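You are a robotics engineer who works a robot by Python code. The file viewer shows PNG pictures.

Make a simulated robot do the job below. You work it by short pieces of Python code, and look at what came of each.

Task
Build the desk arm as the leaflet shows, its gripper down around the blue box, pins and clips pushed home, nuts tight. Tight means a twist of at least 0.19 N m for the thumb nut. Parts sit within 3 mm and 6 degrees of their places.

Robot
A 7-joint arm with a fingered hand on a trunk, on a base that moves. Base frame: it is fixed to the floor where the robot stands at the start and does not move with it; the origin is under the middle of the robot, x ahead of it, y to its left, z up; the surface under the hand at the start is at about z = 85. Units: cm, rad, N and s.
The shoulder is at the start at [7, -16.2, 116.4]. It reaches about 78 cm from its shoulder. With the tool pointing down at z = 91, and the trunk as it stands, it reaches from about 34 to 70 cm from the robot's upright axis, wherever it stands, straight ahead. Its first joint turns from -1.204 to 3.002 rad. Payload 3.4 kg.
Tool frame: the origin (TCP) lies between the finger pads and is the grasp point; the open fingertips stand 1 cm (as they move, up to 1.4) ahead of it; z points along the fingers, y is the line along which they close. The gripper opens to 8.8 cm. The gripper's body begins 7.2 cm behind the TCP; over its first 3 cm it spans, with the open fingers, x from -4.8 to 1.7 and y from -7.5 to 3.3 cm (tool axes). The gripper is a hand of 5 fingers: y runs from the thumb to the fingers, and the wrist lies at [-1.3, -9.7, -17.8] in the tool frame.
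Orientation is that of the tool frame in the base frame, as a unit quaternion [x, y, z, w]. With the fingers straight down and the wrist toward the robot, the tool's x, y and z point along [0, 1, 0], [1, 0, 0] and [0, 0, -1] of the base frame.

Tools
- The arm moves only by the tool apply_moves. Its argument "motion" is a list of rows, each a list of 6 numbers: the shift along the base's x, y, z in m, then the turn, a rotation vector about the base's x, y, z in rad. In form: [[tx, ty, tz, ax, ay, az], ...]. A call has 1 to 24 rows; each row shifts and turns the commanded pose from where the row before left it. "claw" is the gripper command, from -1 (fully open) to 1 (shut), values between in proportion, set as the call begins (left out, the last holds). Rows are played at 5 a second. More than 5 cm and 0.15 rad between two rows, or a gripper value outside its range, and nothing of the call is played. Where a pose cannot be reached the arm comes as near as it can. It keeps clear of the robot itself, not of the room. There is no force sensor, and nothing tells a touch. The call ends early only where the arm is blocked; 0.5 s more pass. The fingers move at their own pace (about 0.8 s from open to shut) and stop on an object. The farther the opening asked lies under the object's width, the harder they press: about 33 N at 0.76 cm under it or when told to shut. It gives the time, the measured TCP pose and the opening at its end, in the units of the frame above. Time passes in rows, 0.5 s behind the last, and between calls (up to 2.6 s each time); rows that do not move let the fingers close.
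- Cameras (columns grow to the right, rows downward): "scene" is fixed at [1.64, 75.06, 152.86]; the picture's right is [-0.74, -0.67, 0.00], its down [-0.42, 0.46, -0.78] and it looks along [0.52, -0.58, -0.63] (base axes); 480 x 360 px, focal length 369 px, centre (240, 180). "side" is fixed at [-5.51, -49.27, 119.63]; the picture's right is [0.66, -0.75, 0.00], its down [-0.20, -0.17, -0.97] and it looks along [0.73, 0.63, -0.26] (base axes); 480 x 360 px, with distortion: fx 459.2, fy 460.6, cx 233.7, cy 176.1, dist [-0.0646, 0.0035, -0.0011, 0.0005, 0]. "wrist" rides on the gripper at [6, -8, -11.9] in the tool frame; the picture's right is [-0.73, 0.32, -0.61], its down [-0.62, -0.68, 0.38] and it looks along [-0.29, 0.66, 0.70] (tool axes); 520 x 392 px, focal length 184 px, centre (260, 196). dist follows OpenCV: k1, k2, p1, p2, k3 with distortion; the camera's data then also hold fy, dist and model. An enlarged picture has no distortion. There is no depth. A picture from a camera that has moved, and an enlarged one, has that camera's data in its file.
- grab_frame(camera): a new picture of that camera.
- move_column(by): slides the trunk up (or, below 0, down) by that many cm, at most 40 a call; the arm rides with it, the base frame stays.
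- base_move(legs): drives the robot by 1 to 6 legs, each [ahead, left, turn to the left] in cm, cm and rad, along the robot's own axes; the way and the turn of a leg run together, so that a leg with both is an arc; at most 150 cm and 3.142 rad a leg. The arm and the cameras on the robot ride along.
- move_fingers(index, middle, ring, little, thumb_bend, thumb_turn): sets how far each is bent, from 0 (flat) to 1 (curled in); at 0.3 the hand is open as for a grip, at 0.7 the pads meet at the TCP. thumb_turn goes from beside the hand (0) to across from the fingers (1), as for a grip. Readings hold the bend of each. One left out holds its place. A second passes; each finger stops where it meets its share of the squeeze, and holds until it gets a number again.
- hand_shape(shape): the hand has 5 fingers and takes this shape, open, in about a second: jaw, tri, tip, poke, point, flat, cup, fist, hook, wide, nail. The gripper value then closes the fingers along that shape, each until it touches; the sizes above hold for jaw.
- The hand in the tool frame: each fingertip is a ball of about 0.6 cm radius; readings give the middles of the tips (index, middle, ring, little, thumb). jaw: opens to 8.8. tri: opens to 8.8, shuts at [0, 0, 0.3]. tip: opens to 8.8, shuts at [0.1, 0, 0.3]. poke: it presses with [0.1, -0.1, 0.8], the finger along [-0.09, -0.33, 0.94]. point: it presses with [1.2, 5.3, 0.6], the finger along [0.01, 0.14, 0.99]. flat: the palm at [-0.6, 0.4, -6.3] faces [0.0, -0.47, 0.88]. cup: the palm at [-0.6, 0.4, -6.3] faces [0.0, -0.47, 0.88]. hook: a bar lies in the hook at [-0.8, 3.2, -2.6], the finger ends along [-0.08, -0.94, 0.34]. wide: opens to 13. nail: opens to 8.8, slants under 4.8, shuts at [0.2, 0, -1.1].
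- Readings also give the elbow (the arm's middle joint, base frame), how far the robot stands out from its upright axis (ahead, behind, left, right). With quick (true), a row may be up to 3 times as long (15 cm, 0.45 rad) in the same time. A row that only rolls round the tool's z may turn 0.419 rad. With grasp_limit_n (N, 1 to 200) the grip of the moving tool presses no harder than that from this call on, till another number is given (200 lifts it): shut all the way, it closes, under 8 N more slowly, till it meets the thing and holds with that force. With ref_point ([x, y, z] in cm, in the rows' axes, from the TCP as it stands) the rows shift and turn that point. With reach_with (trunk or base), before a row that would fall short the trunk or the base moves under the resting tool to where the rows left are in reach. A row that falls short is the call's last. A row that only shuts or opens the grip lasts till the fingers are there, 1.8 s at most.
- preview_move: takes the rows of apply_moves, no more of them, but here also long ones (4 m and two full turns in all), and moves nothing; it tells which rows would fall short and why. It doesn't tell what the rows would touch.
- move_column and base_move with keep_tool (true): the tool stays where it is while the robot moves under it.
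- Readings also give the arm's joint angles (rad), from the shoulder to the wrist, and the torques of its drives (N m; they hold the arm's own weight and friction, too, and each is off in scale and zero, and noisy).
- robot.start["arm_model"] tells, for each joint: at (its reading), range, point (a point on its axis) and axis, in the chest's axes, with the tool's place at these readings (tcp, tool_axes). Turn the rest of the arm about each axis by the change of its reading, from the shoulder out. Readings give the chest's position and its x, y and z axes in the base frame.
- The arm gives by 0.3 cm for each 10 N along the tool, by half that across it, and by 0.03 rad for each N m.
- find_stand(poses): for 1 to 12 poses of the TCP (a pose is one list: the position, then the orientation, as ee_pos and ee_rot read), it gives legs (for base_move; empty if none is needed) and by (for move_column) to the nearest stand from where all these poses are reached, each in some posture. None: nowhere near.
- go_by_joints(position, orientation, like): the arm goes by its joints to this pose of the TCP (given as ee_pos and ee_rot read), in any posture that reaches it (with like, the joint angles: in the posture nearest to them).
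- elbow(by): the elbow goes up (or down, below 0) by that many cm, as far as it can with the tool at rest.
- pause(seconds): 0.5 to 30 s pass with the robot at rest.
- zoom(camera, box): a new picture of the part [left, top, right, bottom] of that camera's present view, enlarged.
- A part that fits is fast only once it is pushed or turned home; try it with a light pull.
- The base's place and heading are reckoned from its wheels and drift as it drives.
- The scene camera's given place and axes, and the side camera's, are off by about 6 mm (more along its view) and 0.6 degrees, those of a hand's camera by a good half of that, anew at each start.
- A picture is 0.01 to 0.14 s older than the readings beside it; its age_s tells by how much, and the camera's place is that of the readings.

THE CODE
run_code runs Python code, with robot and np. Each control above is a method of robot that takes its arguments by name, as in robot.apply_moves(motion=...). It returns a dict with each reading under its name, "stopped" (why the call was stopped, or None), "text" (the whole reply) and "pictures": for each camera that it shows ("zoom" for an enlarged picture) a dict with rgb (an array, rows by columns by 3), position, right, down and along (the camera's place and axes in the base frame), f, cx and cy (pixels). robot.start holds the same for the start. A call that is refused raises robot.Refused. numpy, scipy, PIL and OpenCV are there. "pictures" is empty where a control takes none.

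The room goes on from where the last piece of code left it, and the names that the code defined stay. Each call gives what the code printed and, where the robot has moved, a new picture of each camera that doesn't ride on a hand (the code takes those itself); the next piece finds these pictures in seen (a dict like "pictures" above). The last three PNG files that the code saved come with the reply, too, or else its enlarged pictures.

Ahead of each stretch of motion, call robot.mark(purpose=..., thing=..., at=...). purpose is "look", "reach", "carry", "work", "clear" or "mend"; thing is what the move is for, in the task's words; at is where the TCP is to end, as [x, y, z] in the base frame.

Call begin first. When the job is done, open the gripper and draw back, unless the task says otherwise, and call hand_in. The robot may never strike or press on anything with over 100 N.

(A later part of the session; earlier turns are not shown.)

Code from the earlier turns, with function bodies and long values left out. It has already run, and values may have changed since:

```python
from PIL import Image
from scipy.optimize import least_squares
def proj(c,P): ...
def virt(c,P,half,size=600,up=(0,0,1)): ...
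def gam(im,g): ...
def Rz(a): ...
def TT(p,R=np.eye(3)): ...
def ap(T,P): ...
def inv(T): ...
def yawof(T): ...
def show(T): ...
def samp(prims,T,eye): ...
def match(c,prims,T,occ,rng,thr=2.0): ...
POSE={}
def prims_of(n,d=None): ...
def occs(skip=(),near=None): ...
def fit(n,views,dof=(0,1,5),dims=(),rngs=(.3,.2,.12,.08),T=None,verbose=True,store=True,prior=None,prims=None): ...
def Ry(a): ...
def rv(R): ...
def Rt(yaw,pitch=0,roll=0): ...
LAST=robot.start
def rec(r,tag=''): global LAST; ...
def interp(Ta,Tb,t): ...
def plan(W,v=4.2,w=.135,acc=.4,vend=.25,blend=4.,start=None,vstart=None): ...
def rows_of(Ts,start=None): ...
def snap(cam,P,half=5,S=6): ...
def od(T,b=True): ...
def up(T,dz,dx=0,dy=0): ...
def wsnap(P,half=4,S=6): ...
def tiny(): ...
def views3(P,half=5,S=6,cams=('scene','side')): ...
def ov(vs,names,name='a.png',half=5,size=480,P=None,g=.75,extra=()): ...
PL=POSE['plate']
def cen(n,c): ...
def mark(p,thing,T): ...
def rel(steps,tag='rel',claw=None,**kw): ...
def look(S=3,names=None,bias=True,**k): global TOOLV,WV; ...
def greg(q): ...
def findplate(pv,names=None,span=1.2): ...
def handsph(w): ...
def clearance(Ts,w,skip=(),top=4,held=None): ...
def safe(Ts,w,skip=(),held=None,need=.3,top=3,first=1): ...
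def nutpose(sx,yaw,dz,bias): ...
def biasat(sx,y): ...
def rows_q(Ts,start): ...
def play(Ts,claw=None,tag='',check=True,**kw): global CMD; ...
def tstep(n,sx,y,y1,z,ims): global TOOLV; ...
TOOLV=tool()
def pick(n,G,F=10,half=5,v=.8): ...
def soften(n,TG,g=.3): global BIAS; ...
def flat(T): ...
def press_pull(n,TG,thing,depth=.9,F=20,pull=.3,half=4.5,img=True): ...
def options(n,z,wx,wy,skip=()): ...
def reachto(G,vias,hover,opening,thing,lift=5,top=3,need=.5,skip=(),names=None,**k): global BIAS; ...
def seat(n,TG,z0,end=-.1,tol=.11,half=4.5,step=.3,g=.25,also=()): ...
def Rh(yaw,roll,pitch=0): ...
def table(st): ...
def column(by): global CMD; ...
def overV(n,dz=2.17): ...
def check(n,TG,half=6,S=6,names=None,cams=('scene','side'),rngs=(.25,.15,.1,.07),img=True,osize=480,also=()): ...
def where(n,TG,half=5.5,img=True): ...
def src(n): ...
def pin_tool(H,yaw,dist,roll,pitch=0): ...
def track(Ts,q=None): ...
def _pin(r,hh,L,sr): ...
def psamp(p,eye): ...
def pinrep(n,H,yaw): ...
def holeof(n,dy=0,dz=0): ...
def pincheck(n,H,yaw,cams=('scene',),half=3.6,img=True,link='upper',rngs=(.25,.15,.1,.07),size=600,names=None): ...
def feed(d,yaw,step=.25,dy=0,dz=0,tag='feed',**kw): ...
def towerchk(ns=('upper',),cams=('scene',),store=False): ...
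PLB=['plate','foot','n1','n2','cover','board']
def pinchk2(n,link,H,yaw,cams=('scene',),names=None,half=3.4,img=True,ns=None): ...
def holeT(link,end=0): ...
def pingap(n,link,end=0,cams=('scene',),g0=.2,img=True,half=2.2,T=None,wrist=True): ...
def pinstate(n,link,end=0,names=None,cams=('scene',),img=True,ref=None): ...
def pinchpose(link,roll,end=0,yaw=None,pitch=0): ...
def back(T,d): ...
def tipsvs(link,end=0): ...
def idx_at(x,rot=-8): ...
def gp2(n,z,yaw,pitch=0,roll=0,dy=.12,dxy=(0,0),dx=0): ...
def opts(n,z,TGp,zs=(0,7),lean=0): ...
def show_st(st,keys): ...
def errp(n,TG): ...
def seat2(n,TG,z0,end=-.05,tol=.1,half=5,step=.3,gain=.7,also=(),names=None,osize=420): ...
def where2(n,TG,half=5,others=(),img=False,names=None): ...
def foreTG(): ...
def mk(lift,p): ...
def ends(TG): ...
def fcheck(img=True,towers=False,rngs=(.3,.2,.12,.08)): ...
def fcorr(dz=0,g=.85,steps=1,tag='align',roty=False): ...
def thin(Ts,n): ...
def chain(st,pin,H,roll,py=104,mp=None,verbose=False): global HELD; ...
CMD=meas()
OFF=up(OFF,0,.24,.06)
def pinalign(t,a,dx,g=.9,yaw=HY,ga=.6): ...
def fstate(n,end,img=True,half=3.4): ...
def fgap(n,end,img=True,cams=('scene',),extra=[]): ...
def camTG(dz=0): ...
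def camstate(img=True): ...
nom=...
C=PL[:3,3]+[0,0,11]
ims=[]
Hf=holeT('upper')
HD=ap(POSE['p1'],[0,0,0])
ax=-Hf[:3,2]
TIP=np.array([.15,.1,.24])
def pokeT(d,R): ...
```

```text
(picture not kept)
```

```python
R=Rz(np.radians(4))@Ry(np.radians(-60))@Rt(90);DZ=14
mark('mend','shoulder pin',pokeT(0,R))
r=rec(robot.hand_shape(shape='poke'),'shape');print(r['fingertips']);TIP=np.array(r['fingertips'][0])
H3=up(pokeT(5.2,R),DZ)
Ts=plan([od(TT([40,33,113],Rt(62,8,-5))),od(H3)],blend=6,vend=.15,acc=.3,w=.135,v=4.0);safe(Ts,2,(),need=3)
play(Ts,tag='reach');column(-DZ)
look(names=PLB+['upper','br1','HB','fore','grip']);towerchk(('upper',),('scene',),store=True);g=pingap('p1','upper',half=5)
def tiperr():
    Hf=holeT('upper');t=(ap(TOOLV,LAST['fingertips'][0])-ap(POSE['p1'],[0,0,0]))@POSE['upper'][:3,:3];print('   tip centre vs head top',np.round(t,2));return t
t=tiperr()
```

```text
shape t=727.9 pos [ 41.85  20.62 114.97] ypr [ 2.6  7.9 13.7] w 0.00 
[[0.07, 0.43, 0.35], [-0.77, -0.31, -3.41], [-2.16, -0.58, -4.2], [-3.26, -0.71, -4.62], [0.9, 0.15, -3.34]]
   clear [(5.39, 'p2', 16, [-0.7, 1.6, 0.3]), (6.32, 'fore', 17, [-0.7, 1.6, 0.3]), (6.9, 'V1', 16, [-0.7, 1.6, 0.3])]
reach[19] t=732.3 pos [ 39.97  51.74 109.36] ypr [ 94.7   0.1 -60.1] w 0.00 
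   err [ 0.19  0.15 -0.  ] [ 0.002 -0.001 -0.001] elbow [ 34.  21. 134.] q [ 1.27  0.05 -2.08  1.4  -0.02 -1.14  0.78]
col t=734.5 pos [39.97 51.71 95.39] ypr [ 94.6   0.2 -60.1] w 0.00 
[-3.98, 13.25, 130.44] [0.19 0.12 0.03]
locate: n 592 med 0.015 d [0.01 0.09 0.1 ] [ 0.003  0.    -0.001]
tool [40.64 51.05 95.35] [ 93.88   0.38 -60.06] bias [0.2  0.21 0.13] [ 0.007 -0.    -0.002]
   upper moved [0.    0.    0.011] deg [-0.01  0.07  0.24]
   view gap 0.18 (score 26)   view gap 0.08 (score 15)  => gap 0.18
   tip centre vs head top [-5.8 -0.2  0. ]
at 734 s; pictures: scene, side, a.png
```

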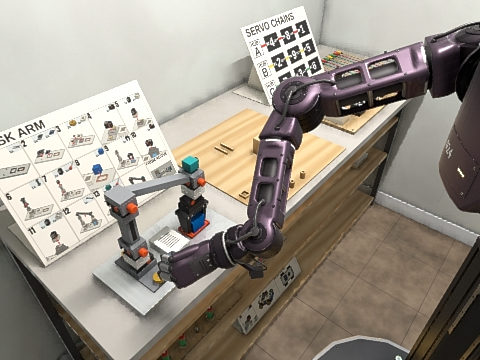

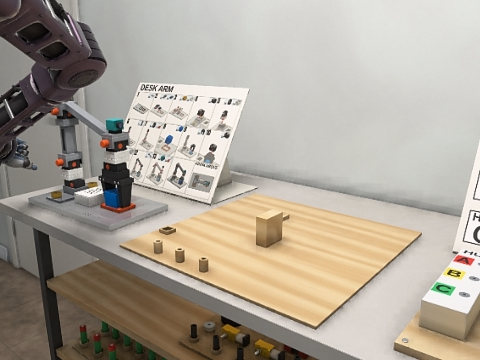

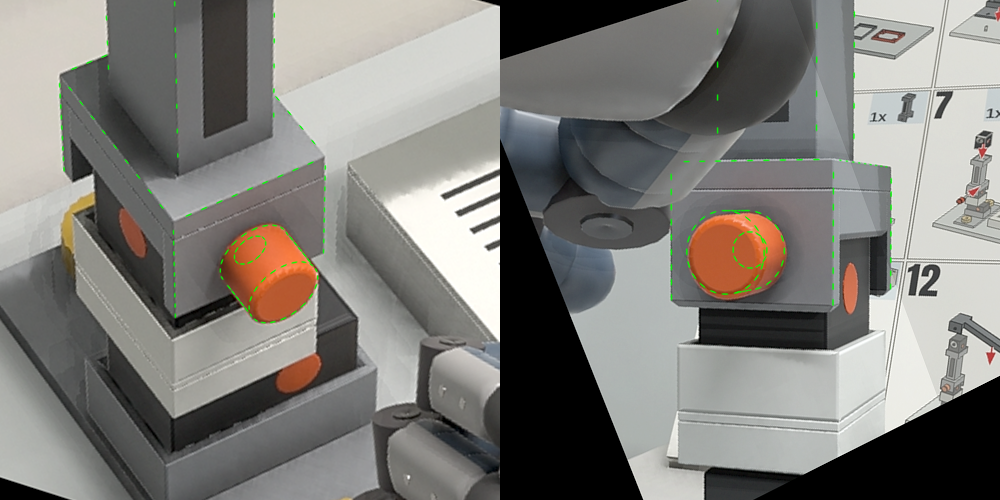

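```python
UP2=POSE['upper'].copy();dx=-t[0]-.6-.45
rel([(dx*q,.17*q,0) for q in(.12,.22,.26,.22,.12,.06)],tag='near')
look(names=PLB+['upper','br1','HB','fore','grip'],bias=False);g=pingap('p1','upper',half=3,wrist=False);t=tiperr()
ov(views3(holeT('upper')[:3,3]-[1.5,0,0],3.5),['p1','upper'],half=3.2,size=480,P=holeT('upper')[:3,3]-[1.5,0,0],extra=[ap(TOOLV,LAST['fingertips'][0])])
```

```text
near[6] t=735.9 pos [44.7  52.25 95.33] ypr [ 94.6   0.1 -60.1] w 0.00 
   err [ 0.21  0.09 -0.03] [ 0.003 -0.001 -0.002] elbow [ 35.  19. 119.] q [ 1.24  0.09 -2.01  1.26 -0.05 -0.97  0.72]
locate: n 519 med 0.016 d [0.01 0.09 0.06] [0.003 0.002 0.   ]
tool [45.37 51.53 95.25] [ 93.91   0.32 -59.98] 
   view gap 0.14 (score 16)  => gap 0.14
   tip centre vs head top [-1.08 -0.05 -0.09]
at 736 s; pictures: scene, side, a.png
```

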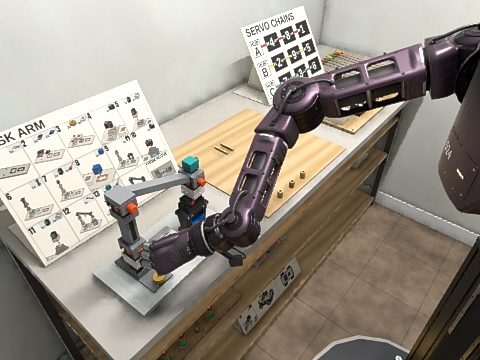

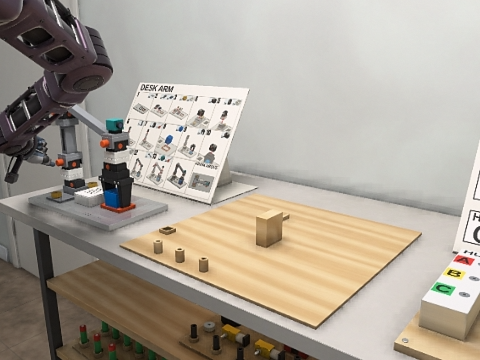

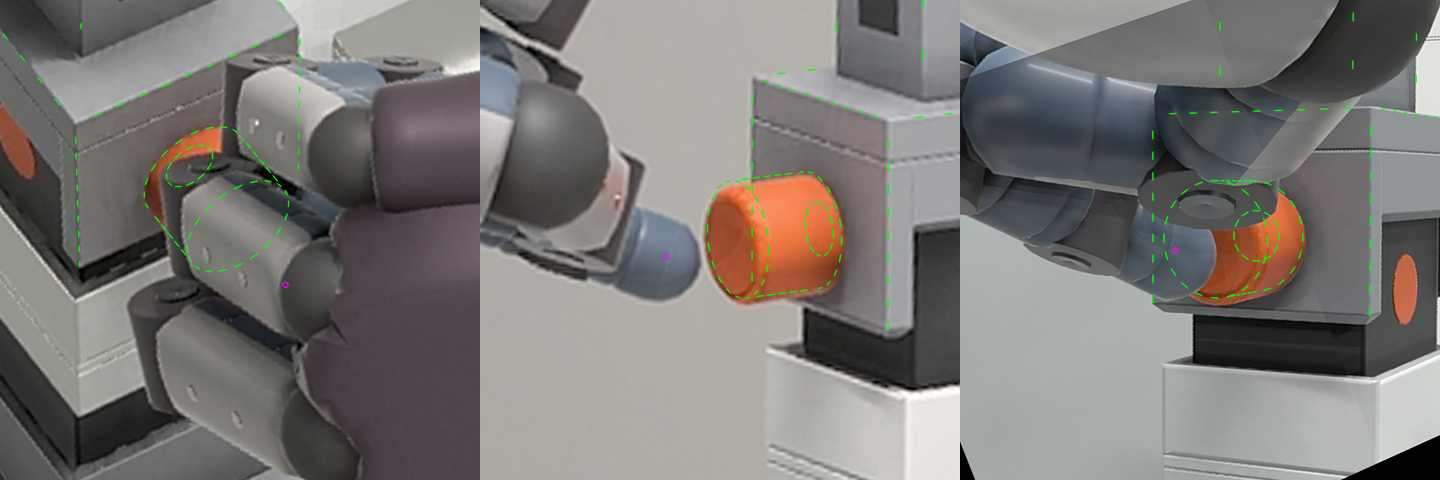

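```python
def p1state(img=False):
    look(names=PLB+['HB','grip'],bias=False);T=fit('upper',views3(cen('upper',WV),7,cams=('scene','side')),dof=range(6),verbose=False)
    m=(ap(T,[0,0,1.3])-ap(UP2,[0,0,1.3]))@PL[:3,:3];print('   link moved',np.round(m,3),np.round(np.degrees(rv((inv(UP2)@T)[:3,:3])),2))
    g=pingap('p1','upper',cams=('side',),half=2.5,img=img,wrist=False);tiperr();return g,m
feed(.6,3.8,.15,dz=.05,tag='push');g,m=p1state()
if g>.07 or m[0]<.02:
    feed(.18,3.8,.09,tag='push');g,m=p1state(True)
```

```text
push[4] t=737.3 pos [45.4  52.2  95.34] ypr [ 94.5   0.2 -60.1] w 0.00 
   err [ 0.31 -0.01 -0.07] [ 0.004 -0.001 -0.004] elbow [ 35.  20. 119.] q [ 1.24  0.09 -2.01  1.25 -0.05 -0.95  0.72]
locate: n 348 med 0.013 d [-0.06  0.14  0.06] [0.001 0.002 0.002]
tool [46.   51.52 95.27] [ 93.91   0.27 -59.97] 
   link moved [ 0.107  0.008 -0.002] [-0.08  0.55  0.  ]
   view gap 0.02 (score 18)  => gap 0.02
   tip centre vs head top [-0.68 -0.1  -0.12]
at 737 s; pictures: scene, side, t.png
```

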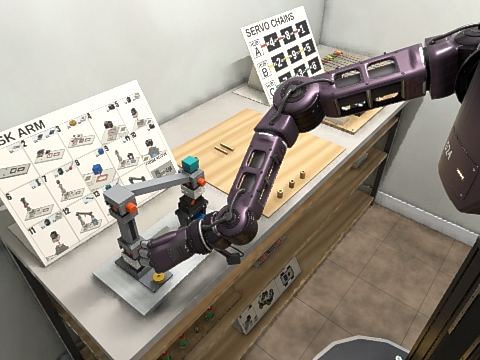

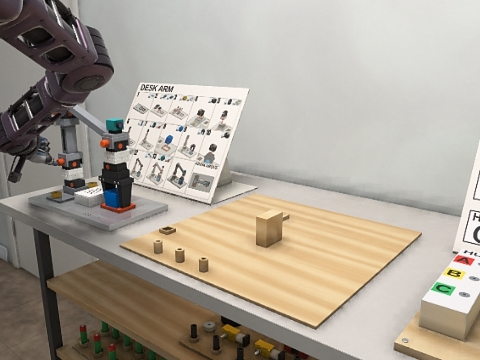

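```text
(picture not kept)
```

```python
END=up(TOOLV,5,-11,-4);mark('clear','shoulder pin',END)
feed(-.3,3.8,.1,tag='ease')
Ts=plan([up(CMD,0,-4,-.25),up(CMD,5,-10.5,-4)],blend=3,vend=.25,acc=.3,v=3.2);play(Ts,tag='clear')
r=rec(robot.hand_shape(shape='jaw'),'shape');print(r['gripper_width'],r['fingertips'])
look(names=PLB,bias=False)
def survey():
    for q in ['fore','upper','br1','br2','grip','cam','blue','cover','foot','HB','HA']:
        hf={'fore':12,'upper':7.5,'grip':7,'foot':8,'cover':6}.get(q,4.5)
        vs=views3(cen(q,WV),hf);T=fit(q,vs,dof=range(6),verbose=False,rngs=(.2,.12,.08),store=q in('fore','upper','br1','br2','grip','cam'));D=inv(PL)@T
        yw=(yawof(D)+90)%180-90;print('%-6s dx %+.2f dy %+.2f z %.2f yaw %+.1f tilt %.1f'%(q,D[0,3]-nom[q][0],D[1,3]-nom[q][1],D[2,3],yw,np.degrees(np.arccos(min(1,D[2,2])))))
    for p,l,e in(('p1','upper',0),('p2','fore',0),('p3','fore',1)): print(p,end='');pingap(p,l,e,cams=('scene','side'),img=False)
survey()
a=np.hstack([virt(snap(c,C,17),C,17,800)['rgb'] for c in('scene','side')]);Image.fromarray(gam(a,.85)).save('a.png')
```

```text
ease[3] t=738.2 pos [45.12 52.42 95.3 ] ypr [ 94.5   0.2 -60.1] w 0.00 
   err [ 0.33  0.23 -0.11] [ 0.004 -0.001 -0.004] elbow [ 35.  20. 119.] q [ 1.24  0.09 -2.01  1.25 -0.05 -0.96  0.72]
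clear[7] t=740.2 pos [ 34.41  48.4  100.41] ypr [ 94.9  -0.2 -60.1] w 0.00 
   err [ 0.12  0.21 -0.  ] [-0.003 -0.001  0.004] elbow [ 34.  15. 113.] q [ 0.98  0.2  -1.63  1.78 -0.19 -1.4   0.3 ]
shape t=741.1 pos [ 34.46  48.38 100.43] ypr [ 94.9  -0.2 -60.1] w 7.92 
7.92 [[0.45, 4.8, 0.32], [-0.81, 4.34, 0.49], [-2.25, 4.4, 0.08], [-3.62, 4.02, -1.21], [-0.03, -4.68, 0.23]]
locate: n 360 med 0.015 d [0.   0.03 0.09] [ 0.002  0.001 -0.001]
tool [ 35.08  47.73 100.38] [ 94.2   -0.06 -59.99] 
fore   dx +0.05 dy +0.01 z 14.07 yaw -0.4 tilt 0.1
upper  dx +0.11 dy -0.03 z 7.42 yaw -0.2 tilt 0.1
br1    dx +0.07 dy -0.03 z 4.25 yaw +1.4 tilt 1.0
numpy/_core/fromnumeric.py:3860: RuntimeWarning: Mean of empty slice.
  return _methods._mean(a, axis=axis, dtype=dtype,
numpy/_core/_methods.py:144: RuntimeWarning: invalid value encountered in scalar divide
  ret = ret.dtype.type(ret / rcount)
Traceback (most recent call last):
  File "code27", line 9, in views3
    def views3(P,half=5,S=6,cams=('scene','side')): return [snap(c,P,half) for c in cams]+[wsnap(P,half,S)]
                                                                                           ~~~~~^^^^^^^^^^
  File "code23", line 26, in wsnap
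    c=snap('wrist',P,half,S);c=setT(c,TOOLV@MOUNT);return addmask(c)
  File "code19", line 27, in snap
    return fixcam(cam,stitch(cam,[max(0,uv[0]-rx),max(0,uv[1]-ry),min(W,uv[0]+rx)-w*.09,min(H,uv[1]+ry)-h*.09],S))
                      ~~~~~~^^^^^^^^^^^^^^^^^^^^^^^^^^^^^^^^^^^^^^^^^^^^^^^^^^^^^^^^^^^^^^^^^^^^^^^^^^^^^^^^^^^^^
  File "code3", line 10, in stitch
    out=np.zeros((H,W,3),np.uint8)
ValueError: negative dimensions are not allowed
at 741 s; pictures: scene, side, 6099_zoom.png, 6100_zoom.png, 6101_zoom.png
```

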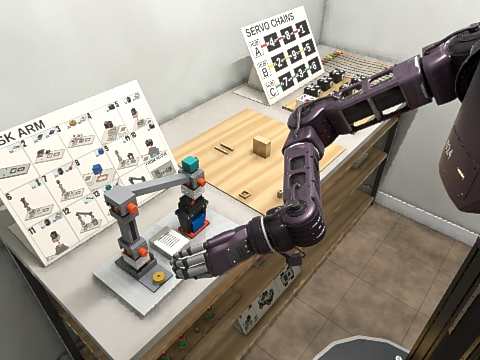

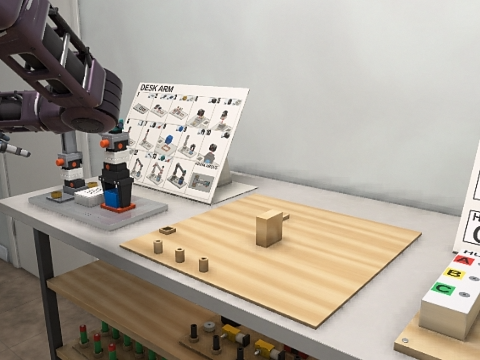

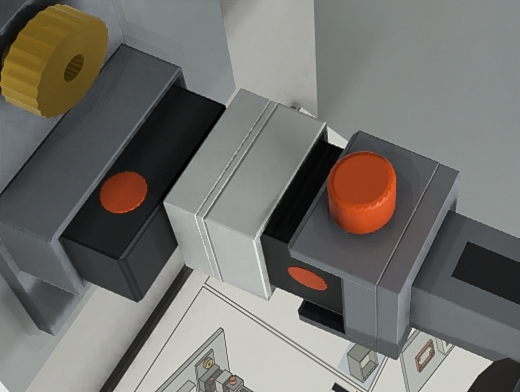

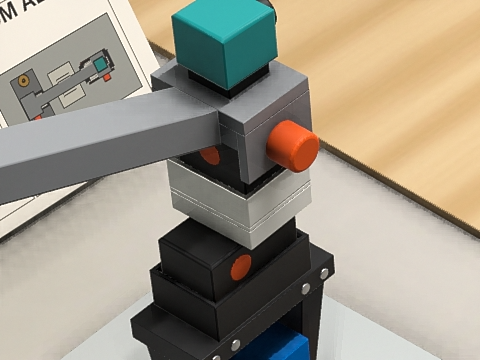

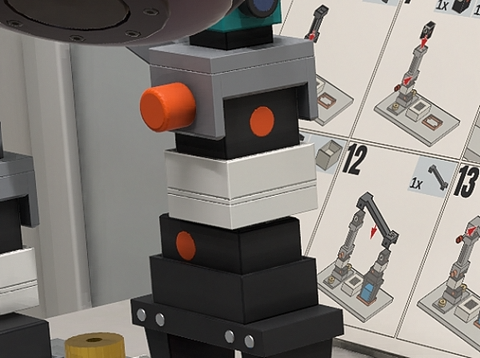

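```python
_v3=views3
def views3(P,half=5,S=6,cams=('scene','side')):
    o=[snap(c,P,half) for c in cams]
    try: o.append(wsnap(P,half,S))
    except Exception: pass
    return o
for q in ['br2','grip','cam','blue','cover','foot']:
    hf={'grip':7,'foot':8,'cover':6}.get(q,4.5);P=cen(q,WV)
    T=fit(q,[snap(c,P,hf) for c in('scene','side')],dof=range(6),verbose=False,rngs=(.2,.12,.08),store=False);D=inv(PL)@T
    print('%-6s dx %+.2f dy %+.2f z %.2f yaw %+.1f tilt %.1f'%(q,D[0,3]-nom[q][0],D[1,3]-nom[q][1],D[2,3],(yawof(D)+90)%180-90,np.degrees(np.arccos(min(1,D[2,2])))))
for p,l,e in(('p1','upper',0),('p2','fore',0),('p3','fore',1)): print(p,end='');pingap(p,l,e,cams=('scene','side'),img=False)
print('hand clearance',clearance(TOOLV,8,('table','board'),2))
print('board',show(fit('board',[snap(c,POSE['board'][:3,3],26) for c in('scene','side')],store=False,verbose=False)),show(POSE['board']))
a=np.hstack([virt(snap(c,C,17),C,17,800)['rgb'] for c in('scene','side')]);Image.fromarray(gam(a,.85)).save('a.png')
```

```text
br2    dx -0.00 dy -0.00 z 10.85 yaw +0.8 tilt 0.3
grip   dx +0.01 dy +0.03 z -0.00 yaw +0.2 tilt 0.2
cam    dx +0.01 dy +0.02 z 17.71 yaw -0.7 tilt 0.7
blue   dx +0.09 dy +0.08 z 0.04 yaw +0.3 tilt 0.8
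cover  dx -0.01 dy +0.00 z 0.02 yaw -0.1 tilt 0.2
foot   dx +0.06 dy -0.01 z -0.07 yaw +0.3 tilt 0.5
p1   view gap 0.10 (score 22)   view gap 0.06 (score 15)   view gap 0.14 (score 16)  => gap 0.08
p2   view gap 0.14 (score 24)   view gap 0.00 (score 3)   view gap 0.18 (score 7)  => gap 0.14
p3   view gap 0.10 (score 24)   view gap 0.12 (score 13)  => gap 0.10
hand clearance [(11.85, 'p1', 0, [-0.7, 4.6, 0.3]), (12.06, 'p2', 0, [-0.7, 4.6, 0.3])]
board [61.79 -1.42 85.46] yaw 1.1 up(0.000 0.000) [61.79 -1.42 85.46] yaw 1.1 up(0.000 0.000)
at 741 s; pictures: t.png, a.png
```

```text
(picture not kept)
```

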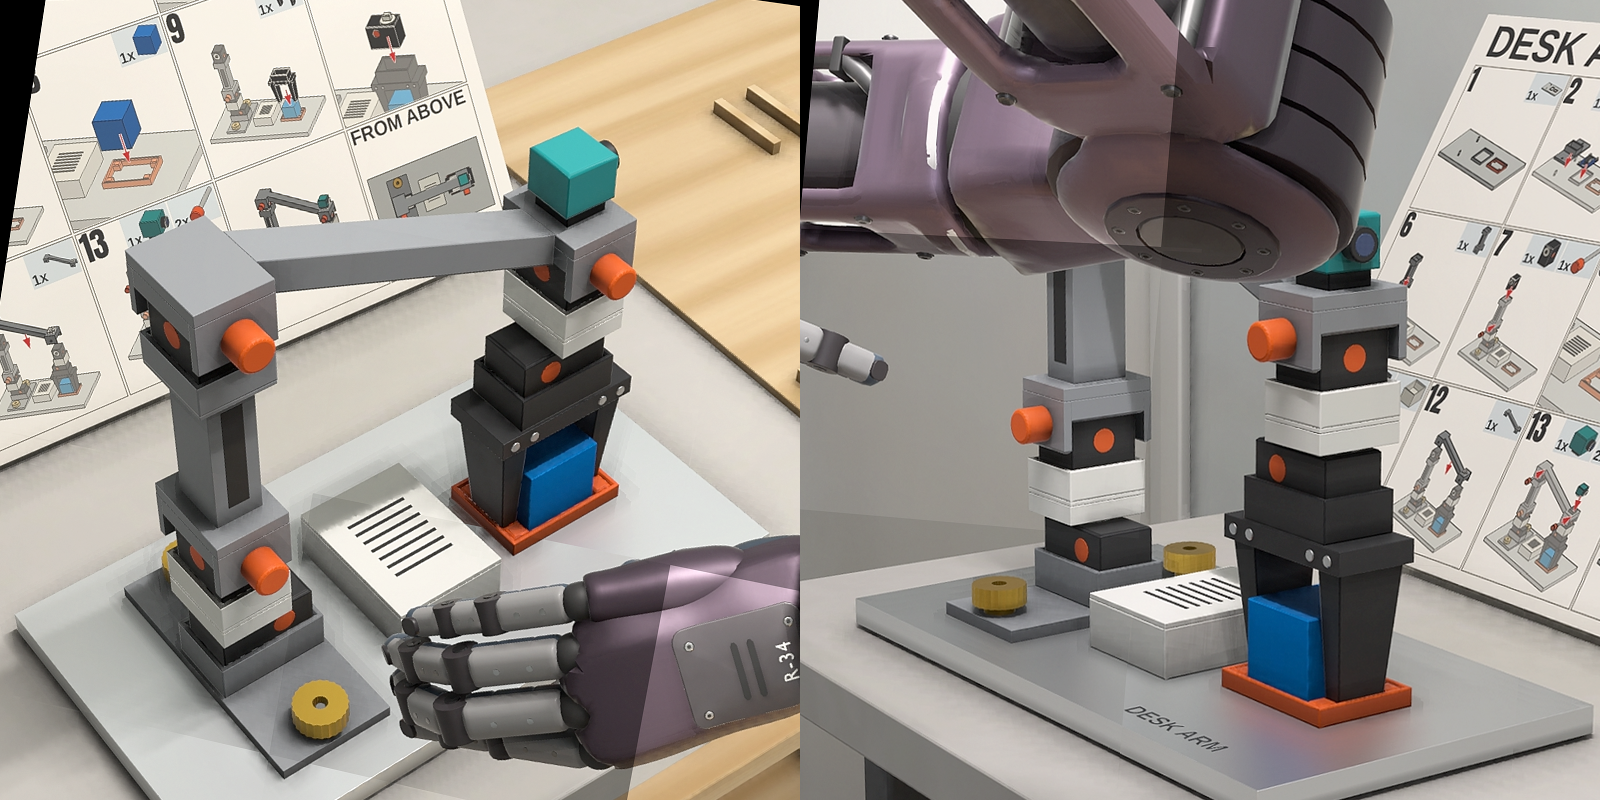

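```python
sv=snap('scene',cen('fore',WV),12);fit('fore',[sv],dof=(0,5),rngs=(.2,.12,.08))
su=snap('scene',cen('upper',WV),7.5);fit('upper',[su],dof=(0,5),rngs=(.2,.12,.08))
def localgap(c,p,l,e):
    Hf=holeT(l,e);P=Hf[:3,3];v=virt(c,P,3.2,900)
    T=fit(l,[v],dof=(0,),rngs=(.12,.07),store=False,verbose=False);Hf=T@inv(POSE[l])@Hf
    pr=prims_of(p)[:1];T0=Hf@TT([0,0,1.2+.08]);oc=occs((p,));res=[]
    for rg in(.15,.08):
        idx,uv,nn,k=match(v,pr,T0,oc,rg,thr=6)
        f=lambda x:np.r_[((proj(v,samp(pr,T0@TT([x[1],x[2],x[0]]),v['position'])[0][idx])-uv)*nn).sum(1)/k,x[1:]*.8]
        s=least_squares(f,np.zeros(3),loss='cauchy',f_scale=.03);T0=T0@TT([0,0,s.x[0]])
    return (inv(Hf)@T0)[2,3]-1.2,v
now=[]
for p,l,e in(('p1','upper',0),('p2','fore',0),('p3','fore',1)):
    c=snap('scene',holeT(l,e)[:3,3],3.5);g,v=localgap(c,p,l,e);print(p,'gap %.3f'%g);now.append(virt(c,holeT(l,e)[:3,3],2.0,380)['rgb'])
Image.fromarray(gam(np.hstack([np.vstack([i[:,:380] for i in ims]),np.vstack(now)]),.75)).save('a.png')
```

```text
fore [50.91 43.04 100.40] yaw 3.9 up(-0.000 0.002) {} n [173] med 0.012
upper [50.30 52.00 93.75] yaw 4.3 up(0.001 -0.001) {} n [138] med 0.010
p1 gap 0.094
p2 gap 0.128
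p3 gap 0.090
at 741 s; pictures: a.png
```

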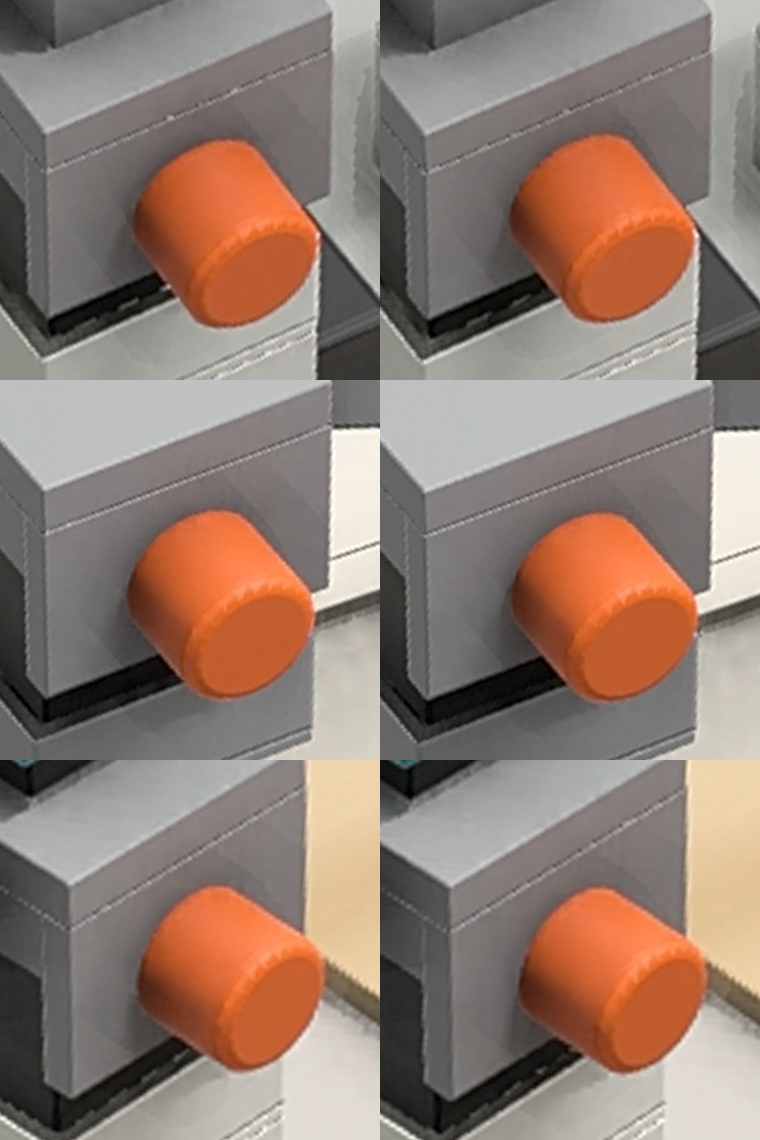

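```python
r=rec(robot.pause(seconds=15),'pause')
for p,l,e in(('p1','upper',0),('p2','fore',0),('p3','fore',1)):
    c=snap('scene',holeT(l,e)[:3,3],3.5);g,v=localgap(c,p,l,e);print(p,'gap %.3f'%g)
fit('fore',[snap('scene',cen('fore',WV),12)],dof=(0,5),rngs=(.2,.12,.08),store=False)
fit('upper',[snap('scene',cen('upper',WV),7.5)],dof=(0,5),rngs=(.2,.12,.08),store=False)
tiny()
```

```text
pause t=756.4 pos [ 34.45  48.38 100.43] ypr [ 94.9  -0.2 -60.1] w 8.25 
p1 gap 0.094
p2 gap 0.132
p3 gap 0.090
fore [50.91 43.04 100.40] yaw 3.9 up(-0.000 0.002) {} n [173] med 0.013
upper [50.30 52.00 93.75] yaw 4.3 up(0.001 -0.001) {} n [138] med 0.009
at 756 s; pictures: scene, side, t.png
```

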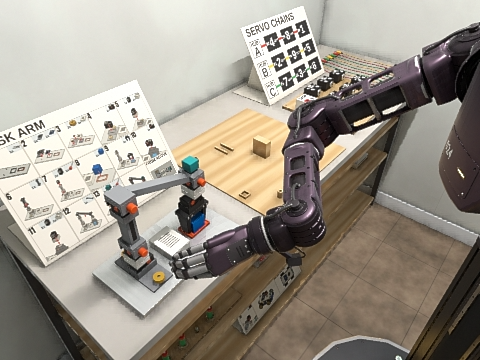

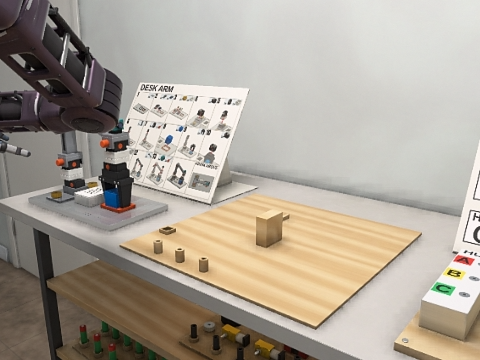

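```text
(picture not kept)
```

Request:
hand_in()

```text
Handed in.
```

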